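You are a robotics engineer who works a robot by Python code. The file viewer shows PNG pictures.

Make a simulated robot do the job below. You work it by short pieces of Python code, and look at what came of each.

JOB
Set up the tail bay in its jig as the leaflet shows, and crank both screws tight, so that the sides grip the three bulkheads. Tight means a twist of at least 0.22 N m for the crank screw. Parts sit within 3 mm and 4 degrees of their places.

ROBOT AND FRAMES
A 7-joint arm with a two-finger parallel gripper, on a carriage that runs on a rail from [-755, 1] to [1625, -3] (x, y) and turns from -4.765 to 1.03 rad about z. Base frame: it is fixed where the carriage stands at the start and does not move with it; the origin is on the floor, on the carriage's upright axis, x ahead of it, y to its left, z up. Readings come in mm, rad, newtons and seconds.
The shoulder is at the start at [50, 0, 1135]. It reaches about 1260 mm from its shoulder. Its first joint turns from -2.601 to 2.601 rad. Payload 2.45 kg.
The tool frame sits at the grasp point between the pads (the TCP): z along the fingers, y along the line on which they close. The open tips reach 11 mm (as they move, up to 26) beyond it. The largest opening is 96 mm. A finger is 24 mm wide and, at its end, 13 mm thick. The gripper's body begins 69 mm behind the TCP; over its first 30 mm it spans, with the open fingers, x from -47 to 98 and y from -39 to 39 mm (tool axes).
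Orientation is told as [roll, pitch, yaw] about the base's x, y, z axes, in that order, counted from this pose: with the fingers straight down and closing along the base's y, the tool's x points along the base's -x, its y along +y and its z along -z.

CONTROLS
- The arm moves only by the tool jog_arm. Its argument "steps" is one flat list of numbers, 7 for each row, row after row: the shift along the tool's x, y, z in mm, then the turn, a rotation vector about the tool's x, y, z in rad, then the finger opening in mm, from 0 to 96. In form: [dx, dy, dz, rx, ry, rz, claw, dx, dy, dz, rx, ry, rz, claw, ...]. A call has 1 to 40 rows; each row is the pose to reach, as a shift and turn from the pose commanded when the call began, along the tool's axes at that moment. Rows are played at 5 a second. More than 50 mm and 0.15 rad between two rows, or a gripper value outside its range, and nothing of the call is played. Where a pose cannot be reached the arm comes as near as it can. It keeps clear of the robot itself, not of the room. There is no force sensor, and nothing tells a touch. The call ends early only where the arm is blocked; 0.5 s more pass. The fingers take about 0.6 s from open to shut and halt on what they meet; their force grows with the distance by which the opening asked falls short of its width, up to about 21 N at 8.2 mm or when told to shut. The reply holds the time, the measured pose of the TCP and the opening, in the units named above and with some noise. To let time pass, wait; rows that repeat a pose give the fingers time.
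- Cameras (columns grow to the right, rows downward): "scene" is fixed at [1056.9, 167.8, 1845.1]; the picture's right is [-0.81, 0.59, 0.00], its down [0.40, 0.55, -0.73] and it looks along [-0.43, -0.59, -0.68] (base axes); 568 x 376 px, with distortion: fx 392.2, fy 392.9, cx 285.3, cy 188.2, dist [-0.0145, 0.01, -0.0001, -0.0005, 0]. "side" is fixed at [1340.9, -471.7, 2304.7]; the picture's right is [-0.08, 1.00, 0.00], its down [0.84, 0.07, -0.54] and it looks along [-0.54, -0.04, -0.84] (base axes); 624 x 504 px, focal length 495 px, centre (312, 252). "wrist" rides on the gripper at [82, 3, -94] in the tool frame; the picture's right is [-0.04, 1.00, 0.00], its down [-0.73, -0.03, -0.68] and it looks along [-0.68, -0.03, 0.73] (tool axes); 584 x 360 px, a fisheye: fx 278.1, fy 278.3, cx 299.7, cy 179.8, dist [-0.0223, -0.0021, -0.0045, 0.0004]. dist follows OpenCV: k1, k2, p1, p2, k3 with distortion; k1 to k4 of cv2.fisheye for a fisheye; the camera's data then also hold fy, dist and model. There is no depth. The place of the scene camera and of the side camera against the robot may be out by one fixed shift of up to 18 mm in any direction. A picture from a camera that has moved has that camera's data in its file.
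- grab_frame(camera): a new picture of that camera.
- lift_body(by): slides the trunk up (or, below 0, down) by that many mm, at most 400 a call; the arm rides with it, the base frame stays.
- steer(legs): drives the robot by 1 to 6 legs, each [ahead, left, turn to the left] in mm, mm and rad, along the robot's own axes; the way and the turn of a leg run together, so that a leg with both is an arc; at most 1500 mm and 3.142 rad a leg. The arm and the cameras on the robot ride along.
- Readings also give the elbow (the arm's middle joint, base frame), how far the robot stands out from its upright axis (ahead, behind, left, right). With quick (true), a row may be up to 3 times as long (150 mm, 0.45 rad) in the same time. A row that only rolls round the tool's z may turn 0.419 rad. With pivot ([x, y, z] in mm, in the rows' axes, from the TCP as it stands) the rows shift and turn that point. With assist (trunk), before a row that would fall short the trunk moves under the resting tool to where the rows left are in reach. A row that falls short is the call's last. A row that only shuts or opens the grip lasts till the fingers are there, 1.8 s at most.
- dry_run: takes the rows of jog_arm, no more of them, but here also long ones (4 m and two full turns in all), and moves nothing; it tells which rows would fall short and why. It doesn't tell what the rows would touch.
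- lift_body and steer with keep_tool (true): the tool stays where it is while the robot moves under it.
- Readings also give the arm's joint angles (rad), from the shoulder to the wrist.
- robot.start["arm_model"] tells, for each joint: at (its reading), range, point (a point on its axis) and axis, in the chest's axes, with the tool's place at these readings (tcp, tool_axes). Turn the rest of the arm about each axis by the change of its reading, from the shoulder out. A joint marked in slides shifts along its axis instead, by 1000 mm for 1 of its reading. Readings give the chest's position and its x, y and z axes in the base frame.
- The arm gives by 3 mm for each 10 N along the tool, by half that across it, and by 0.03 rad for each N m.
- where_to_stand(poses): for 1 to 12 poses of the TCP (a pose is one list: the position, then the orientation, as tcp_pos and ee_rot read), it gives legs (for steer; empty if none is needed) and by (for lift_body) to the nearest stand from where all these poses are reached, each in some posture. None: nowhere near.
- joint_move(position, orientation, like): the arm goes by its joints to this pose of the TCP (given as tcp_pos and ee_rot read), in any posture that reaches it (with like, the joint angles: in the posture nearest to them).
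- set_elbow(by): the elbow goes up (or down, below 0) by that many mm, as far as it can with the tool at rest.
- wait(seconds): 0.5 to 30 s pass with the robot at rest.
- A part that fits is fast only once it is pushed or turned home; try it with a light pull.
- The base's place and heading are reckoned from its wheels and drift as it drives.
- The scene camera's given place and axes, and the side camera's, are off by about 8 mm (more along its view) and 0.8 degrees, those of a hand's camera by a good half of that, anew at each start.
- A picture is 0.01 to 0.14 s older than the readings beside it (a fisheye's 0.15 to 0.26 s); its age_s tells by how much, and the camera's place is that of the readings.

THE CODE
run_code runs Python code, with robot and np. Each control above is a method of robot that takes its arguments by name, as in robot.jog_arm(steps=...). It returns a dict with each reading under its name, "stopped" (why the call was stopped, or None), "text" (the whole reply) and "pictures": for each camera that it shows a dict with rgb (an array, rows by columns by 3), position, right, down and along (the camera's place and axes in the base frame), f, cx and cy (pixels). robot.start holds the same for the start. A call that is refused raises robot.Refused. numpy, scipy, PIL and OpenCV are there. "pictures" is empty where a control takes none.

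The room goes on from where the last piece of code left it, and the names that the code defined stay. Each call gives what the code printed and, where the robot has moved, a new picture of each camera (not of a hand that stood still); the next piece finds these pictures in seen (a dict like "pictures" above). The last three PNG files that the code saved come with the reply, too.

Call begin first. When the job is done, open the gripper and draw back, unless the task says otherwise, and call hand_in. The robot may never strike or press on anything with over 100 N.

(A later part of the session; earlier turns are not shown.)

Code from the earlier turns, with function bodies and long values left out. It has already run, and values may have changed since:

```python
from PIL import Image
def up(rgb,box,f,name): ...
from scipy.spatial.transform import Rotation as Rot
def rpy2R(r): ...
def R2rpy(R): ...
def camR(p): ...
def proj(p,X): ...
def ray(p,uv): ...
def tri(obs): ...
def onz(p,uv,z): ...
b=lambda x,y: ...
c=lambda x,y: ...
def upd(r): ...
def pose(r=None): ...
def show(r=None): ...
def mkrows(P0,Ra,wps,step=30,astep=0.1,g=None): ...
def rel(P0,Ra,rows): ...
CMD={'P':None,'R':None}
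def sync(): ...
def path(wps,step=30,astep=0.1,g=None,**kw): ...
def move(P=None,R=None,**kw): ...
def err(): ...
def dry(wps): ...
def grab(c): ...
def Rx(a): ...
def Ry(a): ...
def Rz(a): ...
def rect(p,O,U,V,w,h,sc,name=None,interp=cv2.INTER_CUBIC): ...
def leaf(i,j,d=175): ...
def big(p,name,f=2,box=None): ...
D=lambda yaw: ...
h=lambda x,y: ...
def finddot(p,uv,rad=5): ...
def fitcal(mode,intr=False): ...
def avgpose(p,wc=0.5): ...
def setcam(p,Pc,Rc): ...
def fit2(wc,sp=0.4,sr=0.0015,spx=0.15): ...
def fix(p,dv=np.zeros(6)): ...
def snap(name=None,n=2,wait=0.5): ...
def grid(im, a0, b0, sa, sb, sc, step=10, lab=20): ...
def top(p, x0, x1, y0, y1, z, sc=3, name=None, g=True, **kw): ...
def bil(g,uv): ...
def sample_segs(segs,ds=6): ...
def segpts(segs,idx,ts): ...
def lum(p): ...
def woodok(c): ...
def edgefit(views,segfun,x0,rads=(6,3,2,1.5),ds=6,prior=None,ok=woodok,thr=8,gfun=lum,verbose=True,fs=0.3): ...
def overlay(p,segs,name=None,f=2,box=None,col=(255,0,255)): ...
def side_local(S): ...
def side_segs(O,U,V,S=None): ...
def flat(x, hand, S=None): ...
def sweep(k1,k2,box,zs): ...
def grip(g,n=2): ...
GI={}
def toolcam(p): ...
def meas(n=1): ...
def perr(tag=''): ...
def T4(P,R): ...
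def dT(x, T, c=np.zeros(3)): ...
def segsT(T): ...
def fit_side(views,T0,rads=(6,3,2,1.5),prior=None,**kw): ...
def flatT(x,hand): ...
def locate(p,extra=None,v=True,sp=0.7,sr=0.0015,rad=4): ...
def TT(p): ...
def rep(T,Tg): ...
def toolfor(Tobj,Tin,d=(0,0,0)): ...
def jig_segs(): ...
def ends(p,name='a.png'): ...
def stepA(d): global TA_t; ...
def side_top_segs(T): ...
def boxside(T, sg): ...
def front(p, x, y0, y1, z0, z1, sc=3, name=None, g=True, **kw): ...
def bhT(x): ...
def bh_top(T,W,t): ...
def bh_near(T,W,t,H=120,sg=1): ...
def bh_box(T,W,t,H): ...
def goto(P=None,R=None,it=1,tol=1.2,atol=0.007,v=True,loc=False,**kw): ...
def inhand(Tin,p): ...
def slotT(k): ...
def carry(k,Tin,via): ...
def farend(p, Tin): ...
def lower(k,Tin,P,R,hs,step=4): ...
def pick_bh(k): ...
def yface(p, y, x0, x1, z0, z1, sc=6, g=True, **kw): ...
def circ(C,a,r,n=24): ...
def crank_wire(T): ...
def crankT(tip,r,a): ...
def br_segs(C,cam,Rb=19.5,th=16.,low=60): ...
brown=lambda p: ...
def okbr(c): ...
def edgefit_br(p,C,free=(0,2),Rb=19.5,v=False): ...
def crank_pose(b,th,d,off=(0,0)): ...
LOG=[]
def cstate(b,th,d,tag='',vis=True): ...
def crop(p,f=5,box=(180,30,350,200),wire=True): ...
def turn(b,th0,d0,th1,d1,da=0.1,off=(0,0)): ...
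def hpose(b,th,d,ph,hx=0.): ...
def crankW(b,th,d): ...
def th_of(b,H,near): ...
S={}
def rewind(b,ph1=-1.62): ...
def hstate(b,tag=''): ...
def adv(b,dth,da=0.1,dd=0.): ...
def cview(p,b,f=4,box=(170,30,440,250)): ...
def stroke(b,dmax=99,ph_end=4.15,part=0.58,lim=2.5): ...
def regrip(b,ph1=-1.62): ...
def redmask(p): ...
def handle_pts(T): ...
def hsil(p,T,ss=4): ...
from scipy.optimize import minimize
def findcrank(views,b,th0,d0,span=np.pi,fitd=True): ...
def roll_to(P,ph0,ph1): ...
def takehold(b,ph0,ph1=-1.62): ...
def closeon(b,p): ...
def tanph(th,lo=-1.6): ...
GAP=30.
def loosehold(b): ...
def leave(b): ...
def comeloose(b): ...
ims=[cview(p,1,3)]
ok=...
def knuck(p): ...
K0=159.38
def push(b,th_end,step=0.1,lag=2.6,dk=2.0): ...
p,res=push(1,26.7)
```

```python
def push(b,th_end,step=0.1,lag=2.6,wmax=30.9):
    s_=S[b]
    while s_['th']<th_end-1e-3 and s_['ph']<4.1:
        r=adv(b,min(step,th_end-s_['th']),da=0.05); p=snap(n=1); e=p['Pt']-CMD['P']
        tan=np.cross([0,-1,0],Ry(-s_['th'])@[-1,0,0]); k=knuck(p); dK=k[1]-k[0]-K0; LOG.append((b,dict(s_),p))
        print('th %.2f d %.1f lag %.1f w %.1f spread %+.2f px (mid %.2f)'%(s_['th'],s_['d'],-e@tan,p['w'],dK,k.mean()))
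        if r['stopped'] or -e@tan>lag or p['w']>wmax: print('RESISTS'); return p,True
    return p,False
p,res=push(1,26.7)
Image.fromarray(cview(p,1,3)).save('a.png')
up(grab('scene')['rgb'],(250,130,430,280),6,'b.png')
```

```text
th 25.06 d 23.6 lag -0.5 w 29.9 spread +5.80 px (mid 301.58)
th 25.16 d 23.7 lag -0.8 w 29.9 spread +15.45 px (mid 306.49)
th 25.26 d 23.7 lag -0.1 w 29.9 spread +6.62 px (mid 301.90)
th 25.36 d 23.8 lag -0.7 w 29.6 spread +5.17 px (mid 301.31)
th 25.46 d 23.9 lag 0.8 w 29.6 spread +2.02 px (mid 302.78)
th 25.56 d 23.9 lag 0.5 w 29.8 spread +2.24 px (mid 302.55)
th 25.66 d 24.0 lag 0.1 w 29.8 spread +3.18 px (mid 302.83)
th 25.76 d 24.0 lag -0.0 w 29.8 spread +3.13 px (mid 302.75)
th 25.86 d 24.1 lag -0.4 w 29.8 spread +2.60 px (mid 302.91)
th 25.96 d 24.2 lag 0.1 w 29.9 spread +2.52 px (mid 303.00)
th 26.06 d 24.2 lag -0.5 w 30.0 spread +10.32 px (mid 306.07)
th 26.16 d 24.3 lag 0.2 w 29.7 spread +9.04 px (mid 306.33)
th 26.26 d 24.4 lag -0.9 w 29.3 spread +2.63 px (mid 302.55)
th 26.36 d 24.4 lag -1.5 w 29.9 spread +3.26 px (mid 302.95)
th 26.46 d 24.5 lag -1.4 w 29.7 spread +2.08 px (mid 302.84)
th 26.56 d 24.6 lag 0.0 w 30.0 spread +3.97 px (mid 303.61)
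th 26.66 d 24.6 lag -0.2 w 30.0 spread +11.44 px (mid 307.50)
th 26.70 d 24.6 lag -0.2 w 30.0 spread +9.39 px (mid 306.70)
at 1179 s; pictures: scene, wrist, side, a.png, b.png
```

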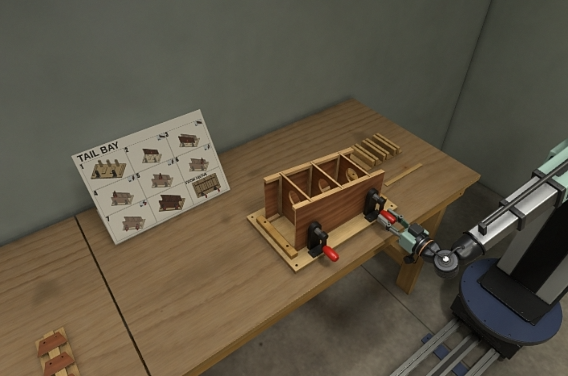

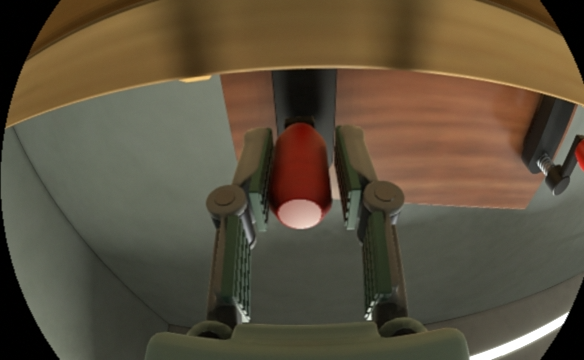

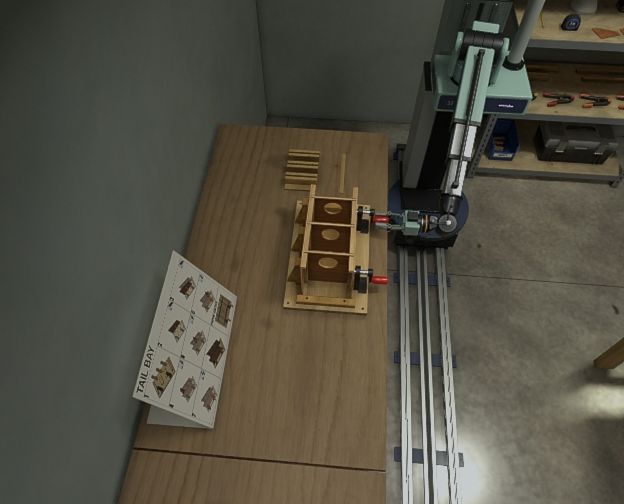

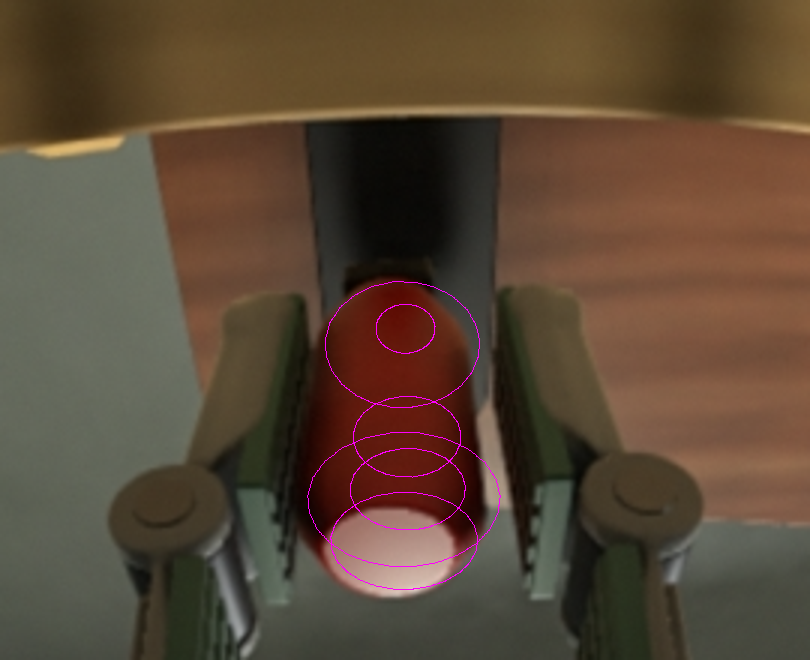

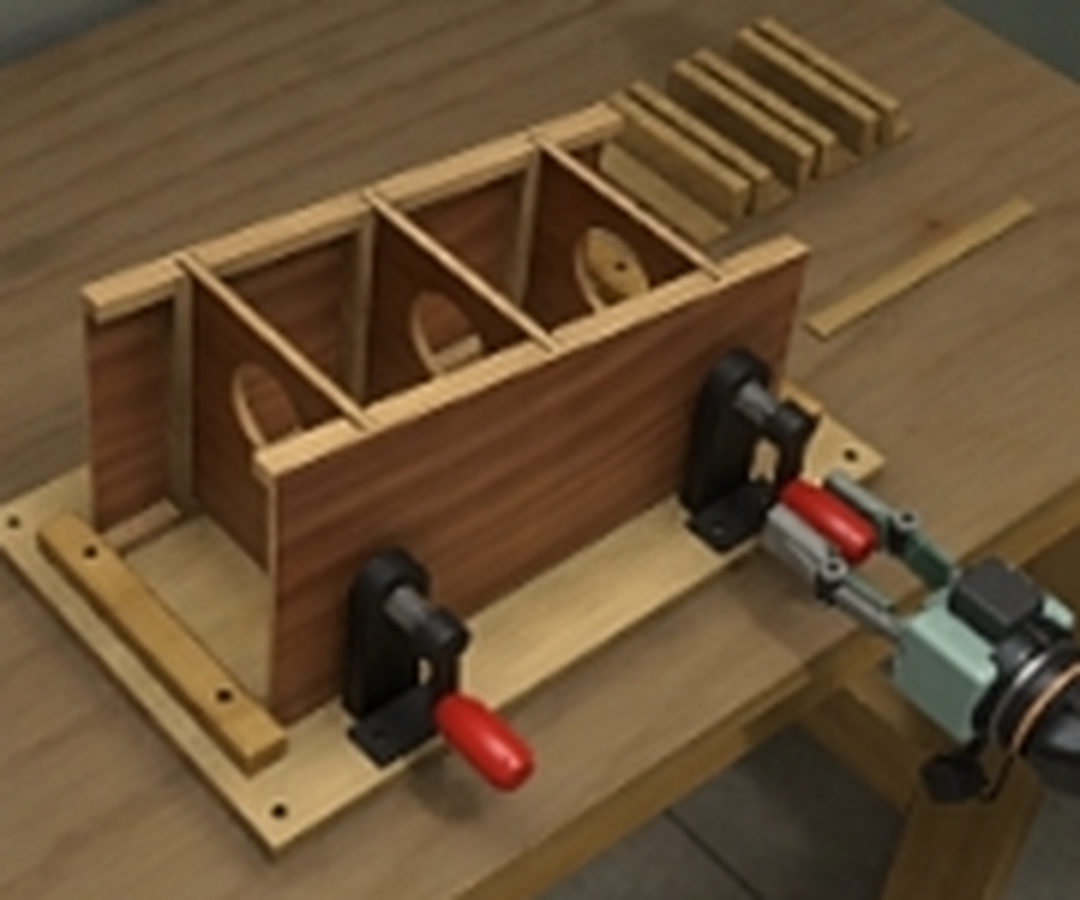

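```python
S[1]['th']-=0.04; S[1]['ph']-=0.04; S[1]['d']=24.3
p,ok=loosehold(1)
if ok: p,res=push(1,30.5,step=0.06,lag=2.2,wmax=30.7)
Image.fromarray(cview(p,1,3)).save('a.png')
up(grab('scene')['rgb'],(250,130,430,280),6,'b.png')
```

```text
goto [ 302.841 -312.8    918.043] err [ 0.234 -0.104 -1.211] [-1.098  2.217 -3.164] it 1
crank 1 th 26.684 d 24.3 misfit 0.017
loose th 26.66 d 24.3 ph -0.04 | ahead(tan) 0.3 out(rad) 1.2 back(y) -0.1 rot [-1.  2. -3.] w 29.6 J7 -1.17
th 26.72 d 24.3 lag 0.3 w 30.1 spread +0.05 px (mid 304.54)
th 26.78 d 24.4 lag -0.3 w 30.1 spread +0.44 px (mid 304.56)
th 26.84 d 24.4 lag 0.1 w 30.1 spread +0.36 px (mid 304.52)
th 26.90 d 24.5 lag -0.7 w 30.1 spread +0.56 px (mid 304.52)
th 26.96 d 24.5 lag -0.3 w 30.1 spread +0.53 px (mid 304.53)
th 27.02 d 24.5 lag 0.6 w 30.1 spread +0.55 px (mid 304.53)
th 27.08 d 24.6 lag -0.5 w 30.1 spread +0.32 px (mid 304.53)
th 27.14 d 24.6 lag 0.3 w 30.1 spread +0.72 px (mid 304.56)
th 27.20 d 24.6 lag -0.2 w 30.1 spread +0.50 px (mid 304.53)
th 27.26 d 24.7 lag 0.4 w 29.8 spread -0.09 px (mid 304.54)
th 27.32 d 24.7 lag -0.0 w 30.2 spread +0.75 px (mid 304.52)
th 27.38 d 24.8 lag -0.8 w 30.2 spread +0.92 px (mid 304.56)
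th 27.44 d 24.8 lag -0.1 w 30.2 spread +0.64 px (mid 304.53)
th 27.50 d 24.8 lag -0.1 w 30.2 spread +0.68 px (mid 304.52)
th 27.56 d 24.9 lag 0.5 w 30.2 spread +0.16 px (mid 304.49)
th 27.62 d 24.9 lag 1.8 w 30.2 spread +0.65 px (mid 304.54)
th 27.68 d 24.9 lag 0.7 w 30.2 spread +0.35 px (mid 304.52)
th 27.74 d 25.0 lag 1.4 w 30.2 spread +0.21 px (mid 304.55)
th 27.80 d 25.0 lag 1.1 w 30.5 spread +0.91 px (mid 304.65)
th 27.86 d 25.1 lag 1.2 w 30.2 spread +0.57 px (mid 304.64)
th 27.92 d 25.1 lag 2.0 w 30.2 spread +0.57 px (mid 304.67)
th 27.98 d 25.1 lag 0.5 w 30.2 spread +0.55 px (mid 304.74)
th 28.04 d 25.2 lag 1.0 w 30.5 spread +0.93 px (mid 304.83)
th 28.10 d 25.2 lag 1.0 w 30.7 spread +0.80 px (mid 304.90)
th 28.16 d 25.3 lag -0.4 w 30.7 spread +0.78 px (mid 304.98)
th 28.22 d 25.3 lag 0.5 w 30.7 spread +6.72 px (mid 302.02)
th 28.28 d 25.3 lag 0.3 w 29.6 spread +6.63 px (mid 301.88)
th 28.34 d 25.4 lag -0.4 w 29.6 spread +6.99 px (mid 301.91)
th 28.40 d 25.4 lag 0.3 w 29.6 spread +6.68 px (mid 301.41)
th 28.46 d 25.4 lag 0.3 w 29.6 spread +7.48 px (mid 302.13)
th 28.52 d 25.5 lag 0.3 w 30.3 spread +6.34 px (mid 301.31)
th 28.58 d 25.5 lag -0.0 w 30.3 spread +3.33 px (mid 302.94)
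th 28.64 d 25.6 lag 0.1 w 30.3 spread +3.94 px (mid 303.76)
th 28.70 d 25.6 lag -0.2 w 29.9 spread +3.62 px (mid 302.79)
th 28.76 d 25.6 lag 0.9 w 30.4 spread +3.10 px (mid 303.10)
th 28.82 d 25.7 lag 1.1 w 30.4 spread +2.91 px (mid 303.24)
th 28.88 d 25.7 lag 0.3 w 30.0 spread +3.45 px (mid 303.06)
th 28.94 d 25.8 lag 0.3 w 30.3 spread +3.68 px (mid 303.03)
th 29.00 d 25.8 lag 0.8 w 29.9 spread +3.16 px (mid 302.91)
th 29.06 d 25.8 lag 0.3 w 30.0 spread +3.01 px (mid 303.30)
th 29.12 d 25.9 lag 0.4 w 30.0 spread +3.00 px (mid 302.82)
th 29.18 d 25.9 lag -0.4 w 30.0 spread +3.31 px (mid 303.02)
th 29.24 d 25.9 lag -0.4 w 30.0 spread +3.09 px (mid 302.87)
th 29.30 d 26.0 lag -0.4 w 30.0 spread +4.50 px (mid 303.57)
th 29.36 d 26.0 lag -1.0 w 30.0 spread +3.03 px (mid 302.67)
th 29.42 d 26.1 lag -1.0 w 30.0 spread +9.49 px (mid 306.44)
th 29.48 d 26.1 lag 0.3 w 30.0 spread +10.65 px (mid 306.19)
th 29.54 d 26.1 lag -1.1 w 30.0 spread +9.76 px (mid 305.94)
th 29.60 d 26.2 lag 0.3 w 30.0 spread +7.32 px (mid 305.69)
th 29.66 d 26.2 lag -0.1 w 30.0 spread +9.32 px (mid 306.54)
th 29.72 d 26.2 lag 0.8 w 30.0 spread +9.14 px (mid 306.45)
th 29.78 d 26.3 lag -0.6 w 30.0 spread +8.76 px (mid 306.54)
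th 29.84 d 26.3 lag -0.3 w 30.0 spread +2.37 px (mid 303.54)
th 29.90 d 26.4 lag 0.7 w 30.0 spread +2.88 px (mid 303.70)
th 29.96 d 26.4 lag 0.4 w 30.0 spread +3.73 px (mid 303.44)
th 30.02 d 26.4 lag 1.1 w 30.0 spread +1.98 px (mid 303.15)
th 30.08 d 26.5 lag -0.5 w 29.9 spread +2.51 px (mid 303.03)
th 30.14 d 26.5 lag 0.2 w 29.8 spread +2.43 px (mid 303.12)
th 30.20 d 26.6 lag 0.4 w 29.8 spread +2.22 px (mid 303.00)
th 30.26 d 26.6 lag 1.0 w 30.8 spread +0.82 px (mid 304.21)
RESISTS
at 1267 s; pictures: scene, wrist, side, a.png, b.png
```

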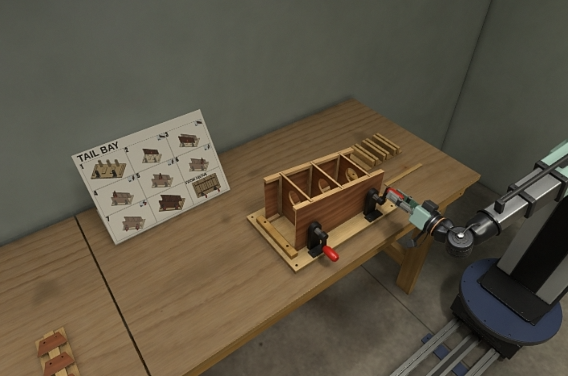

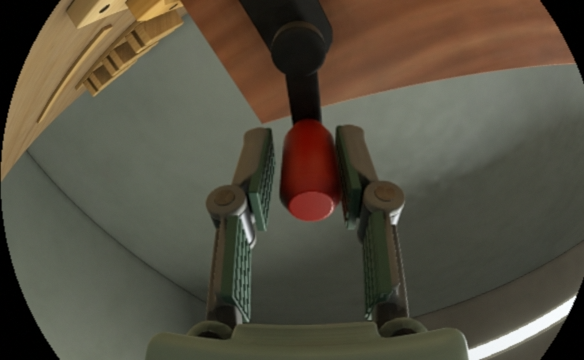

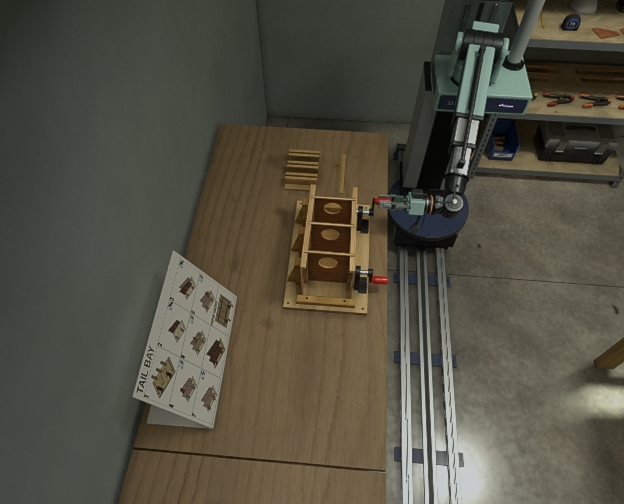

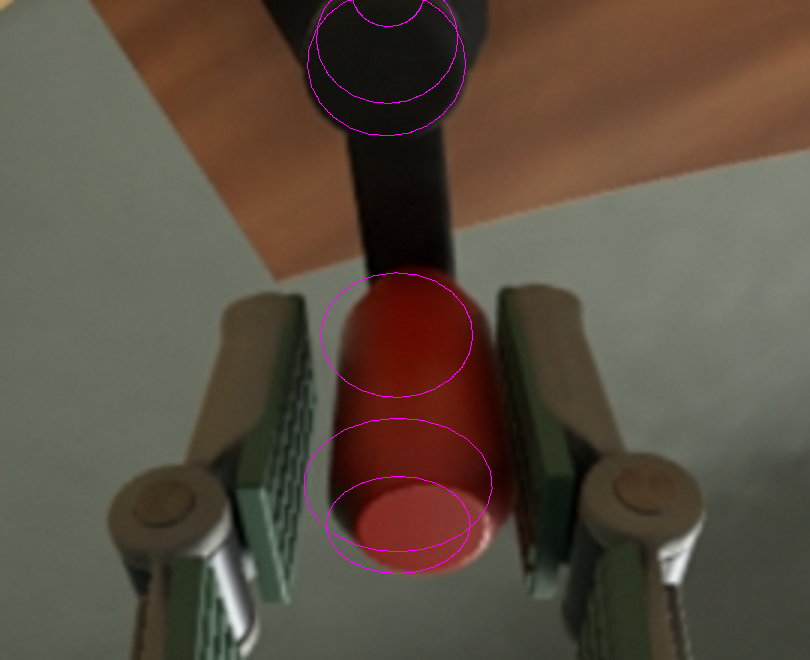

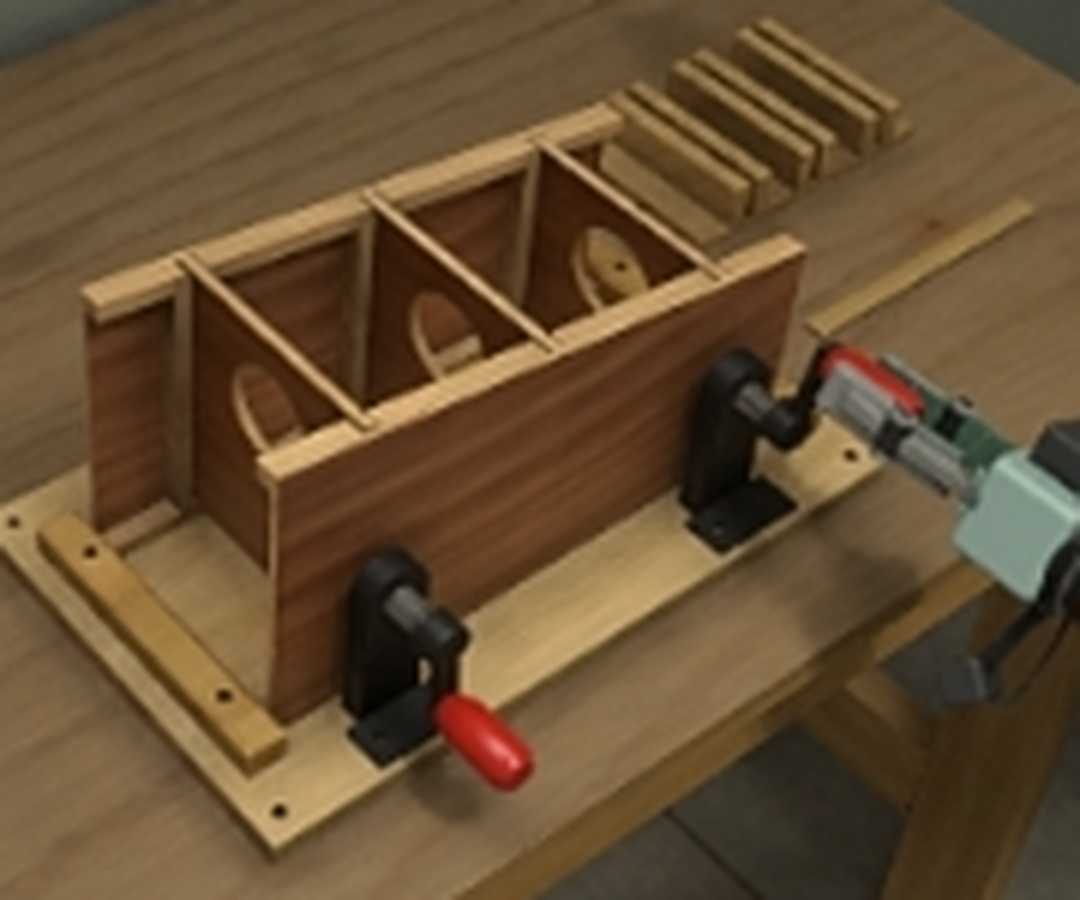

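```python
S[1]['d']-=0.3
p,res=push(1,S[1]['th']+0.3,step=0.03,lag=2.2,wmax=31.0)
Image.fromarray(np.hstack([cview(LOG[-12][2],1,3),cview(p,1,3)])).save('a.png')
```

```text
th 30.29 d 26.3 lag 0.3 w 29.8 spread +2.49 px (mid 302.83)
th 30.32 d 26.3 lag 1.0 w 30.3 spread +1.03 px (mid 304.17)
th 30.35 d 26.3 lag 0.4 w 30.0 spread +0.40 px (mid 304.12)
th 30.38 d 26.4 lag 0.4 w 30.6 spread +0.82 px (mid 304.44)
th 30.41 d 26.4 lag 1.4 w 30.6 spread +0.62 px (mid 304.46)
th 30.44 d 26.4 lag 1.2 w 29.9 spread +0.33 px (mid 304.35)
th 30.47 d 26.4 lag 1.9 w 30.4 spread +0.87 px (mid 304.48)
th 30.50 d 26.4 lag -0.1 w 30.4 spread +0.97 px (mid 304.42)
th 30.53 d 26.5 lag 0.3 w 30.4 spread +1.07 px (mid 304.48)
th 30.56 d 26.5 lag 0.6 w 30.6 spread +1.52 px (mid 304.51)
at 1278 s; pictures: scene, wrist, side, a.png
```

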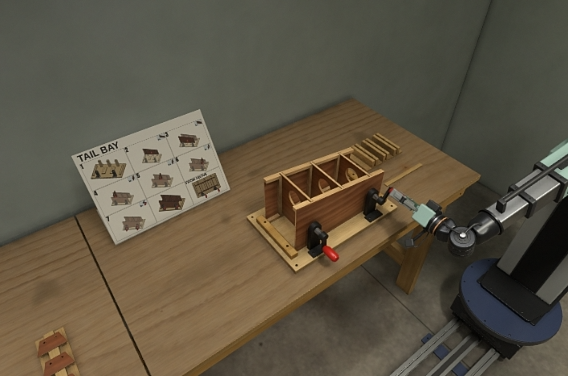

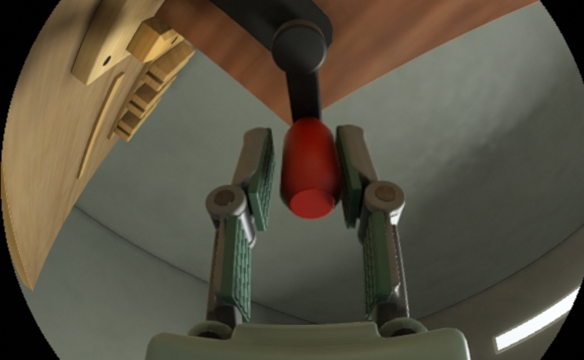

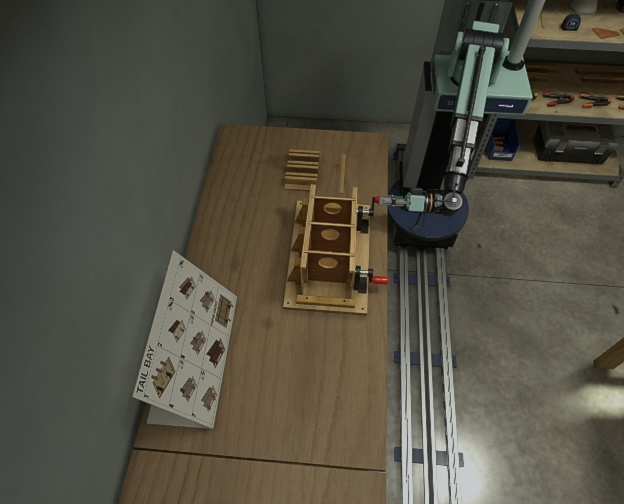

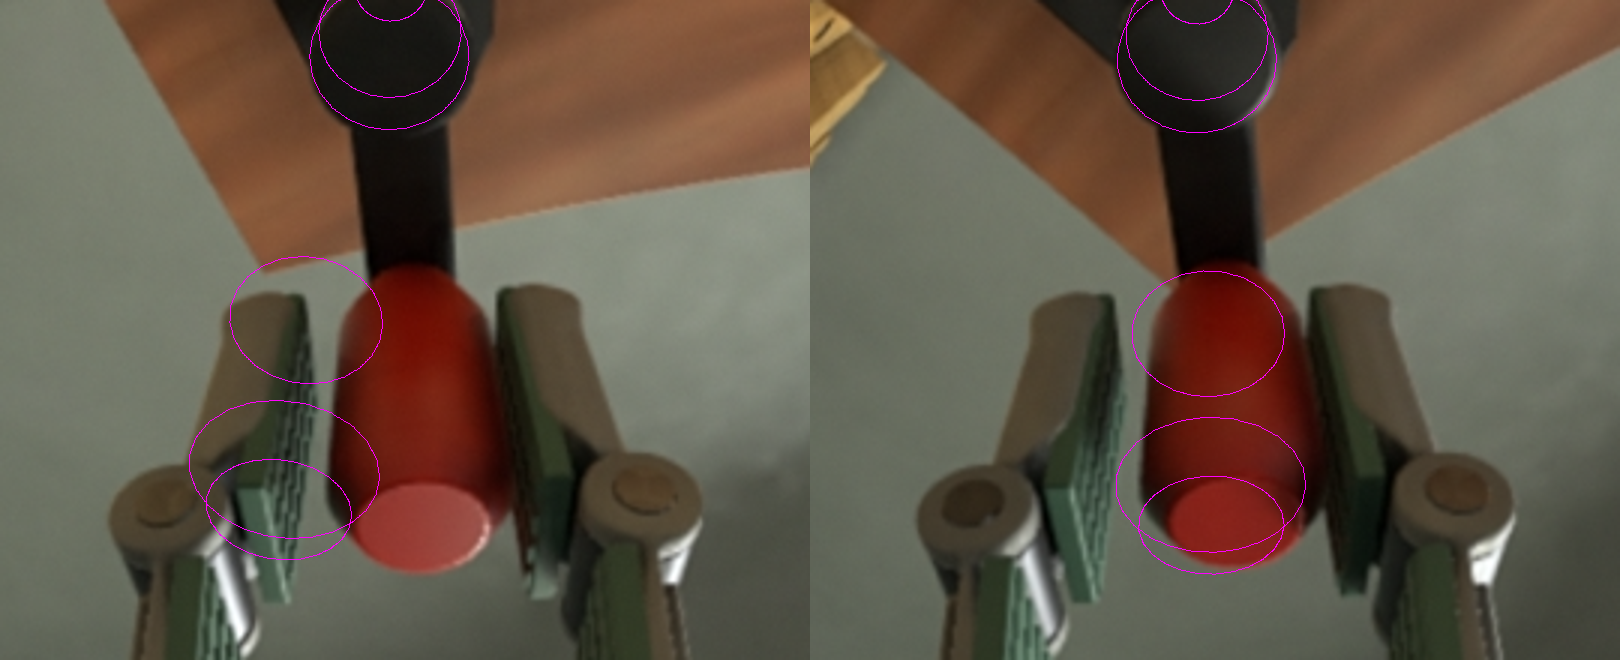

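```python
print(S)
print(CMD)
up(grab('scene')['rgb'],(250,130,430,280),6,'b.png')
```

```text
{1: {'th': np.float64(30.559999999999924), 'd': np.float64(26.48281711223345), 'ph': np.float64(3.856462444486748)}, 2: {'th': np.float64(26.66), 'd': np.float64(24.04354946929994), 'ph': np.float64(3.1380550980765087)}}
{'P': array([ 275.302, -314.983,  996.983]), 'R': array([[ 0.656,  0.755, -0.   ],
       [-0.   ,  0.   , -1.   ],
       [-0.755,  0.656,  0.   ]])}
at 1278 s; pictures: b.png
```

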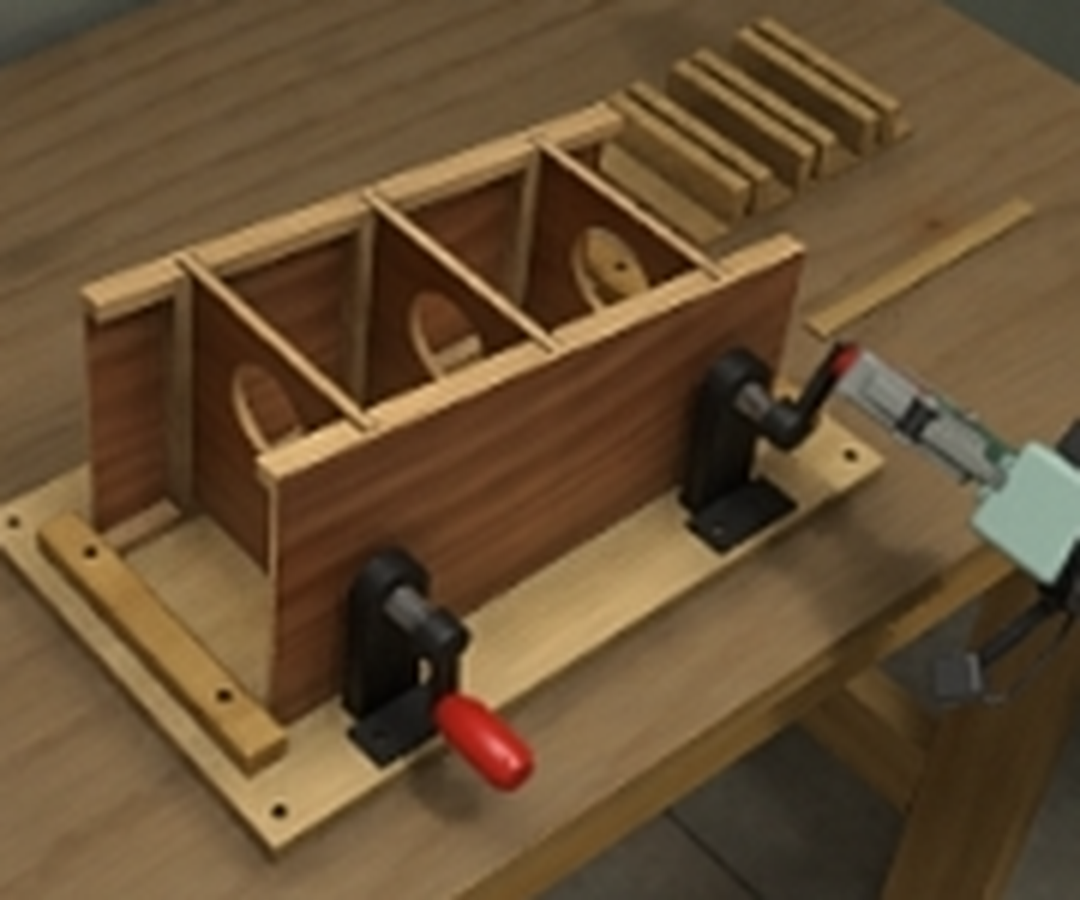

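```python
S[1]['th']-=0.04; S[1]['ph']-=0.04
move(*hpose(1,S[1]['th'],S[1]['d'],S[1]['ph']),step=2)
leave(1)
p=snap()
print(findcrank([p],1,S[1]['th'],S[1]['d'],span=1.5,fitd=False))
cview(p,1)
up(grab('scene')['rgb'],(250,130,430,280),6,'b.png')
```

```text
crank 1 th 30.489 d 26.5 misfit 0.049
(np.float64(30.488554687499924), np.float64(26.48281711223345), np.float64(0.04851271101885779))
at 1288 s; pictures: scene, wrist, side, b.png
```

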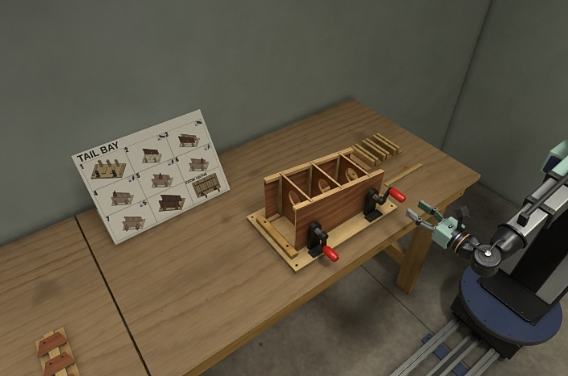

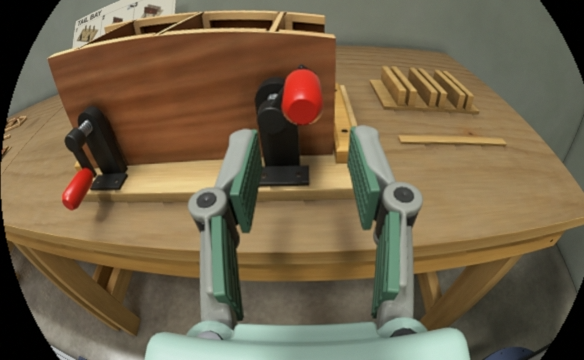

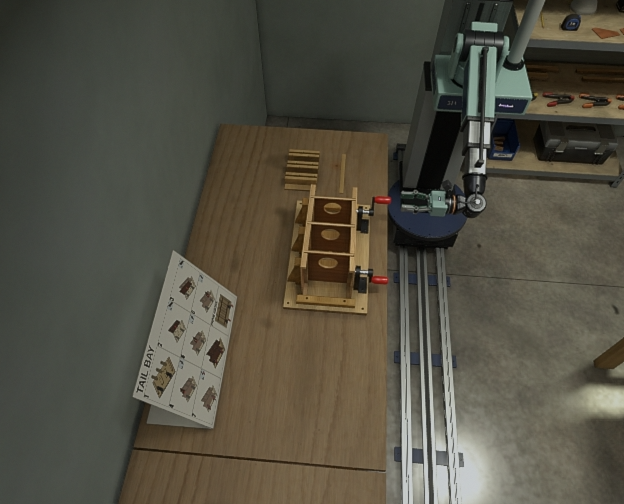

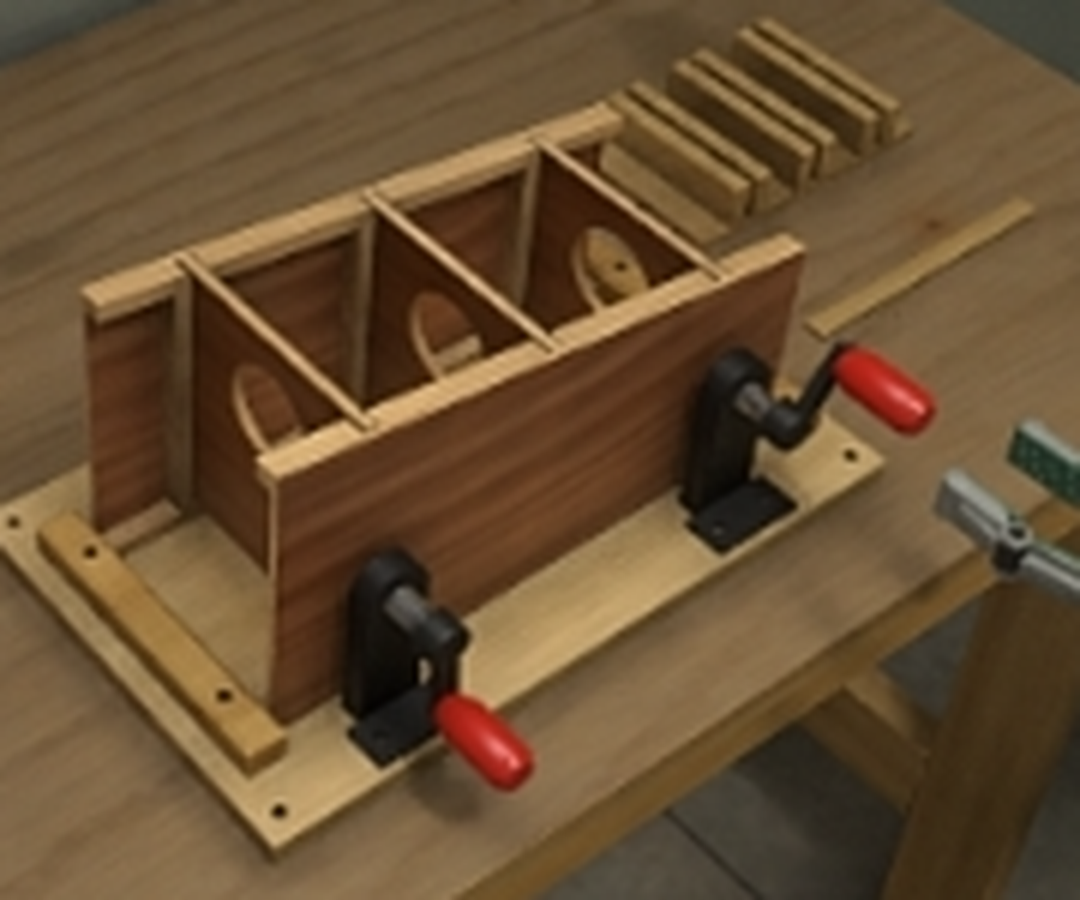

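```python
S[1]['th']=30.49
p,ok=comeloose(2)
print(S[2],ok)
if ok:
    p,res=push(2,30.0,step=0.2,lag=2.2,wmax=30.7)
print(S[2])
up(grab('scene')['rgb'],(250,130,430,280),6,'b.png')
```

```text
goto [ 542.941 -252.     918.143] err [-0.45   2.14   0.178] [1.955 0.128 3.567] it 1
crank 2 th 26.644 d 24.0 misfit 0.042
goto [ 542.239 -312.544  918.179] err [0.241 0.533 1.015] [ 0.7   -2.932  1.339] it 1
crank 2 th 26.676 d 24.0 misfit 0.035
loose th 26.64 d 24.0 ph -0.06 | ahead(tan) 0.2 out(rad) -1.0 back(y) 0.5 rot [ 1. -3.  2.] w 30.1 J7 -1.30
{'th': np.float64(26.644375), 'd': np.float64(24.04354946929994), 'ph': np.float64(-0.05916255551324312)} True
th 26.84 d 24.2 lag 0.6 w 30.1 spread +1.78 px (mid 304.55)
th 27.04 d 24.3 lag 0.1 w 30.1 spread +1.97 px (mid 304.54)
th 27.24 d 24.4 lag 1.4 w 30.1 spread +1.60 px (mid 304.55)
th 27.44 d 24.6 lag 1.3 w 30.8 spread +2.35 px (mid 304.55)
RESISTS
{'th': np.float64(27.444374999999997), 'd': np.float64(24.55284528719401), 'ph': np.float64(0.7408374444867569)}
at 1307 s; pictures: scene, wrist, side, b.png
```

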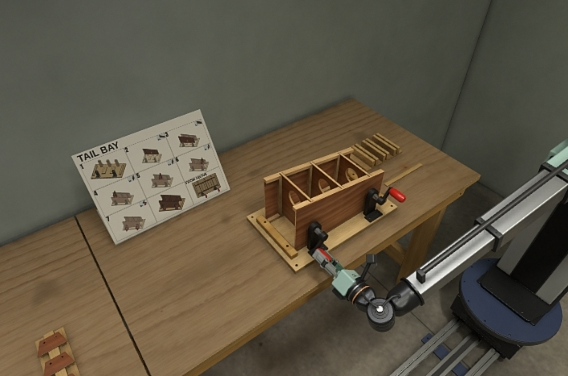

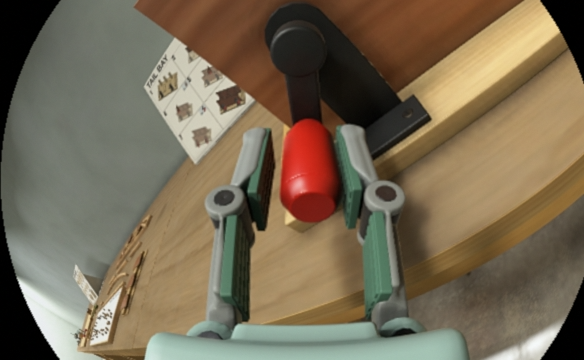

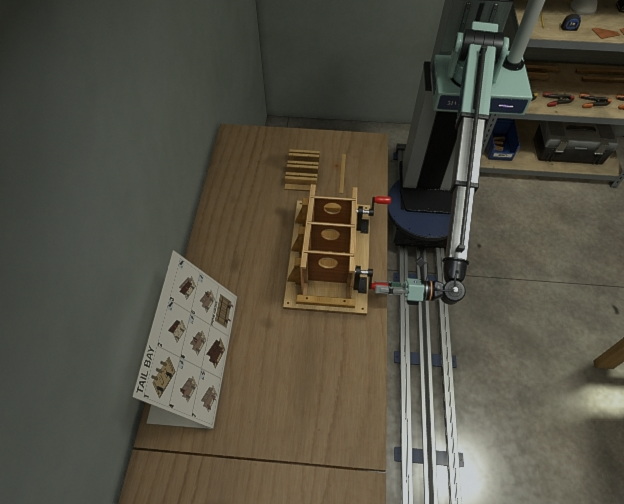

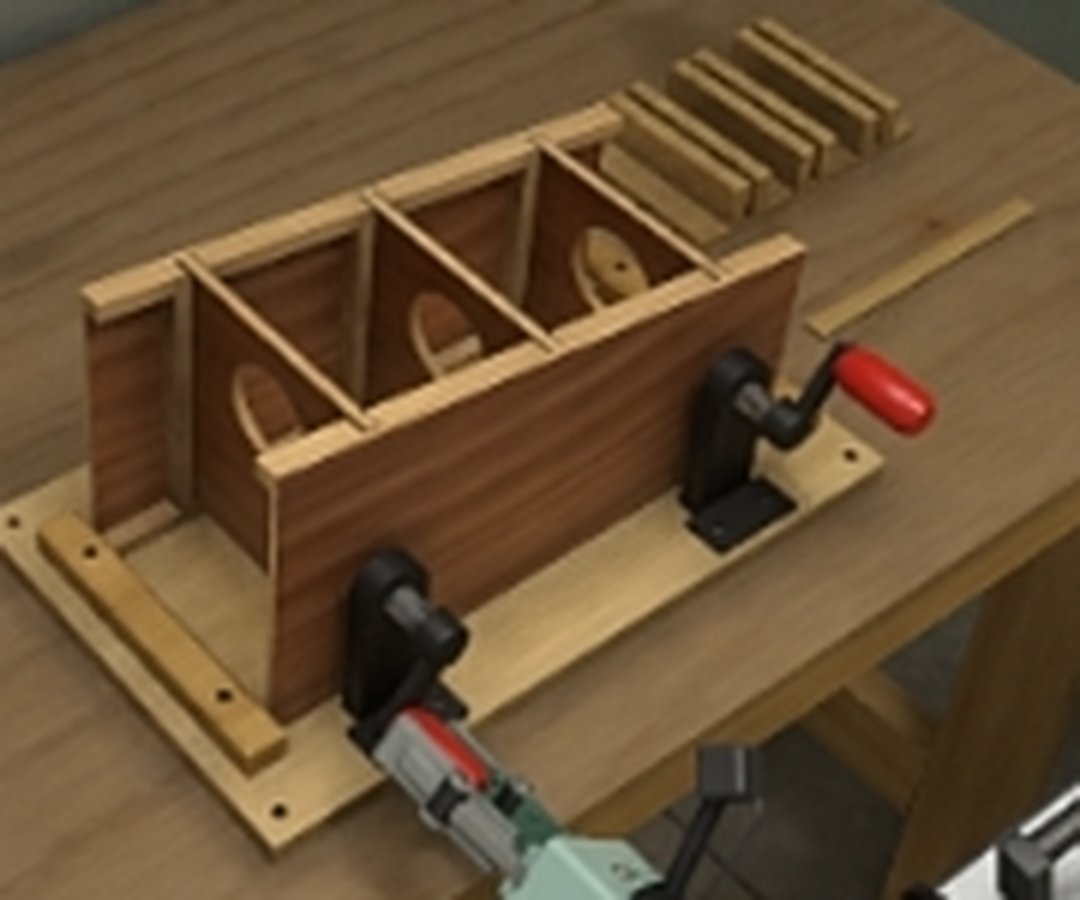

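```python
def readw(n=6):
    ws=[];Ps=[]
    for i in range(n):
        r=robot.grab_frame(camera='wrist')
        if i==0: print([k for k in r.keys()])
        break
readw()
p,res=push(2,28.6,step=0.15,lag=2.8,wmax=31.3)
print(S[2])
```

```text
['stopped', 'text', 'taken', 'pictures']
th 27.59 d 24.6 lag 1.4 w 30.6 spread +1.85 px (mid 304.50)
th 27.74 d 24.7 lag 1.1 w 30.6 spread +2.30 px (mid 304.62)
th 27.89 d 24.8 lag 2.0 w 30.4 spread +1.63 px (mid 304.57)
th 28.04 d 24.9 lag 1.4 w 30.9 spread +2.05 px (mid 304.74)
th 28.19 d 25.0 lag 0.8 w 30.9 spread +2.37 px (mid 304.84)
th 28.34 d 25.1 lag 1.3 w 30.9 spread +7.29 px (mid 301.73)
th 28.49 d 25.2 lag 0.8 w 30.9 spread +7.46 px (mid 301.52)
th 28.60 d 25.3 lag 0.7 w 30.9 spread +1.23 px (mid 304.43)
{'th': np.float64(28.6), 'd': np.float64(25.2885390116363), 'ph': np.float64(1.8964624444867706)}
at 1320 s; pictures: scene, wrist, side
```

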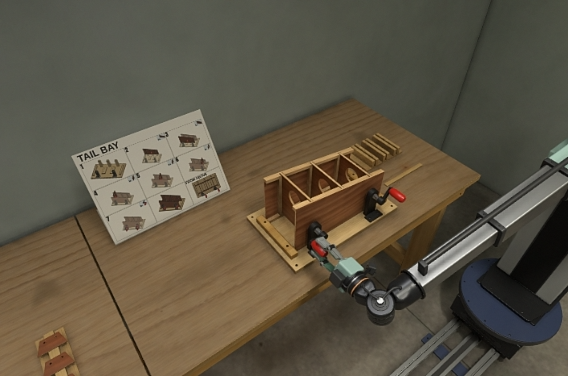

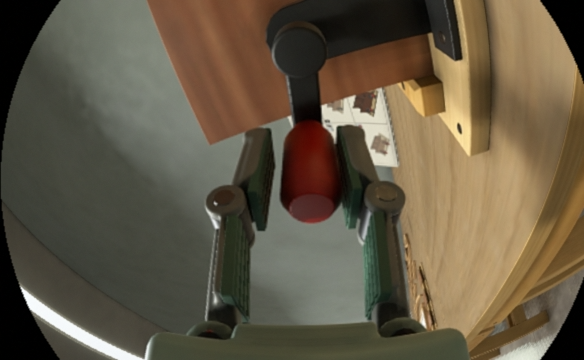

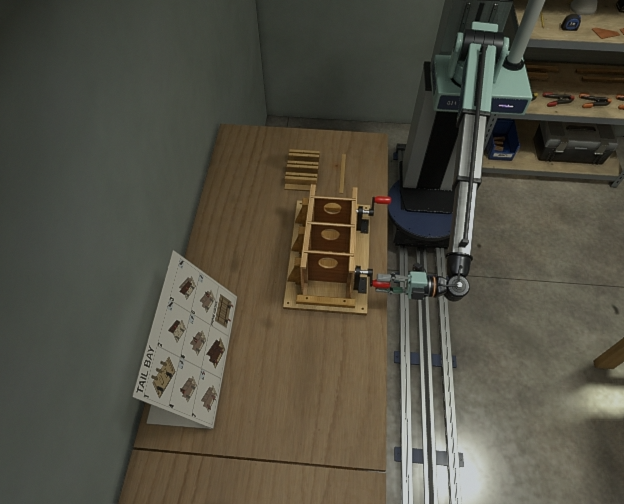

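```python
p,res=push(2,30.6,step=0.15,lag=2.8,wmax=31.5)
print(S[2])
up(grab('scene')['rgb'],(250,130,430,280),6,'b.png')
```

```text
th 28.75 d 25.4 lag -0.4 w 30.9 spread +2.18 px (mid 304.44)
th 28.90 d 25.5 lag 0.5 w 30.9 spread +1.97 px (mid 304.15)
th 29.05 d 25.6 lag 1.0 w 30.9 spread +2.00 px (mid 304.16)
th 29.20 d 25.7 lag -0.2 w 30.4 spread +1.16 px (mid 304.40)
th 29.35 d 25.8 lag -0.4 w 30.8 spread +3.07 px (mid 304.62)
th 29.50 d 25.9 lag 1.5 w 30.8 spread +5.09 px (mid 305.00)
th 29.65 d 26.0 lag 0.3 w 30.8 spread +4.75 px (mid 304.33)
th 29.80 d 26.1 lag -1.1 w 30.6 spread +9.01 px (mid 301.66)
th 29.95 d 26.1 lag -1.6 w 30.6 spread +4.95 px (mid 304.78)
th 30.10 d 26.2 lag -0.3 w 30.3 spread +6.71 px (mid 301.42)
th 30.25 d 26.3 lag -0.6 w 30.6 spread +1.70 px (mid 304.32)
th 30.40 d 26.4 lag -0.3 w 30.6 spread +2.38 px (mid 304.25)
th 30.55 d 26.5 lag 0.2 w 31.1 spread +4.15 px (mid 304.87)
th 30.60 d 26.6 lag 2.4 w 32.2 spread +4.68 px (mid 304.44)
RESISTS
{'th': np.float64(30.6), 'd': np.float64(26.561778556371465), 'ph': np.float64(3.896462444486788)}
at 1342 s; pictures: scene, wrist, side, b.png
```

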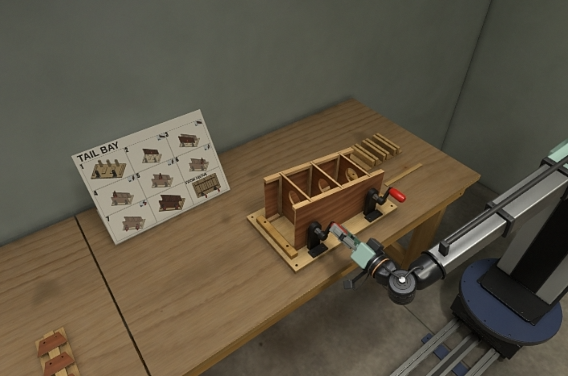

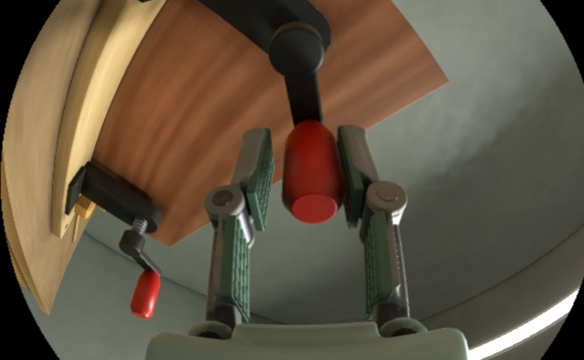

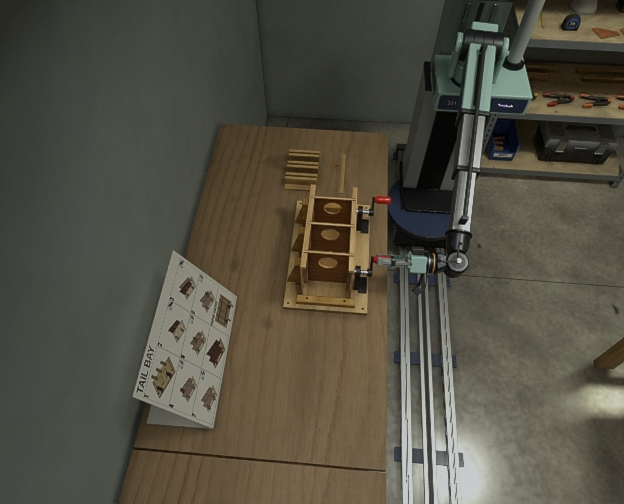

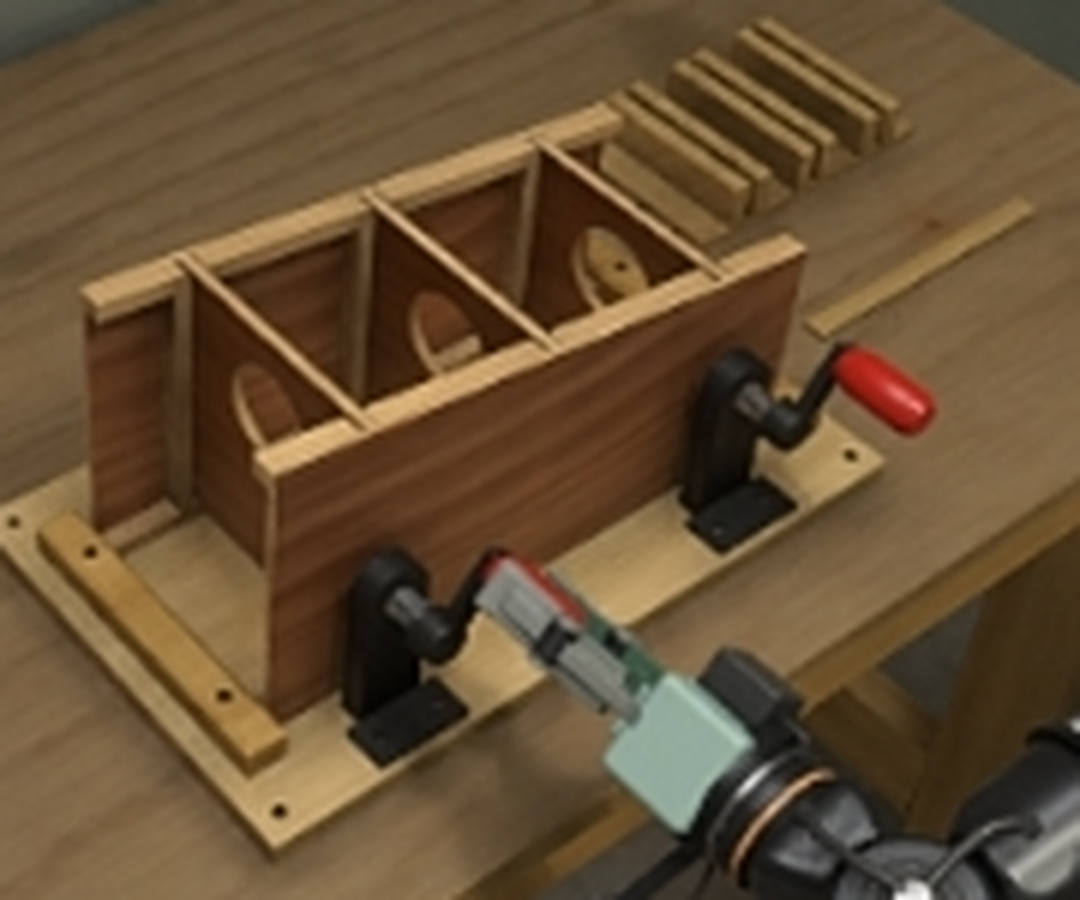

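```python
def gauge(b,n=6,tag=''):
    s_=S[b]; tan=np.cross([0,-1,0],Ry(-s_['th'])@[-1,0,0]); L=[];W=[];K=[];A=[]
    for i in range(n):
        p=snap(n=1); e=p['Pt']-CMD['P']; L.append(-e@tan); W.append(p['w']); k=knuck(p); K.append([k[1]-k[0]-K0,k.mean()])
        A.append(Rot.from_matrix(p['Rt']@CMD['R'].T).as_rotvec()*1000)
    t,_,f=findcrank([p],b,s_['th'],s_['d'],span=0.3,fitd=False)
    print(tag,'cmd th %.3f handle %.3f | lag'%(s_['th'],t),np.round(L,1),'mean %.2f'%np.mean(L),'| w',np.round(W,1),'mean %.2f'%np.mean(W),'| spread',np.round(np.median(K,0),2),'| rot',np.round(np.mean(A,0),1))
    return p
p=gauge(2)
up(p['rgb'],(170,10,440,250),4,'a.png')
```

```text
crank 2 th 30.475 d 26.6 misfit 0.057
 cmd th 30.600 handle 30.475 | lag [2.4 2.4 2.4 2.4 2.4 2.4] mean 2.38 | w [32.2 32.2 32.2 32.2 32.2 32.2] mean 32.20 | spread [  4.67 304.28] | rot [-0.8  1.5  4.8]
at 1345 s; pictures: scene, wrist, side, a.png
```

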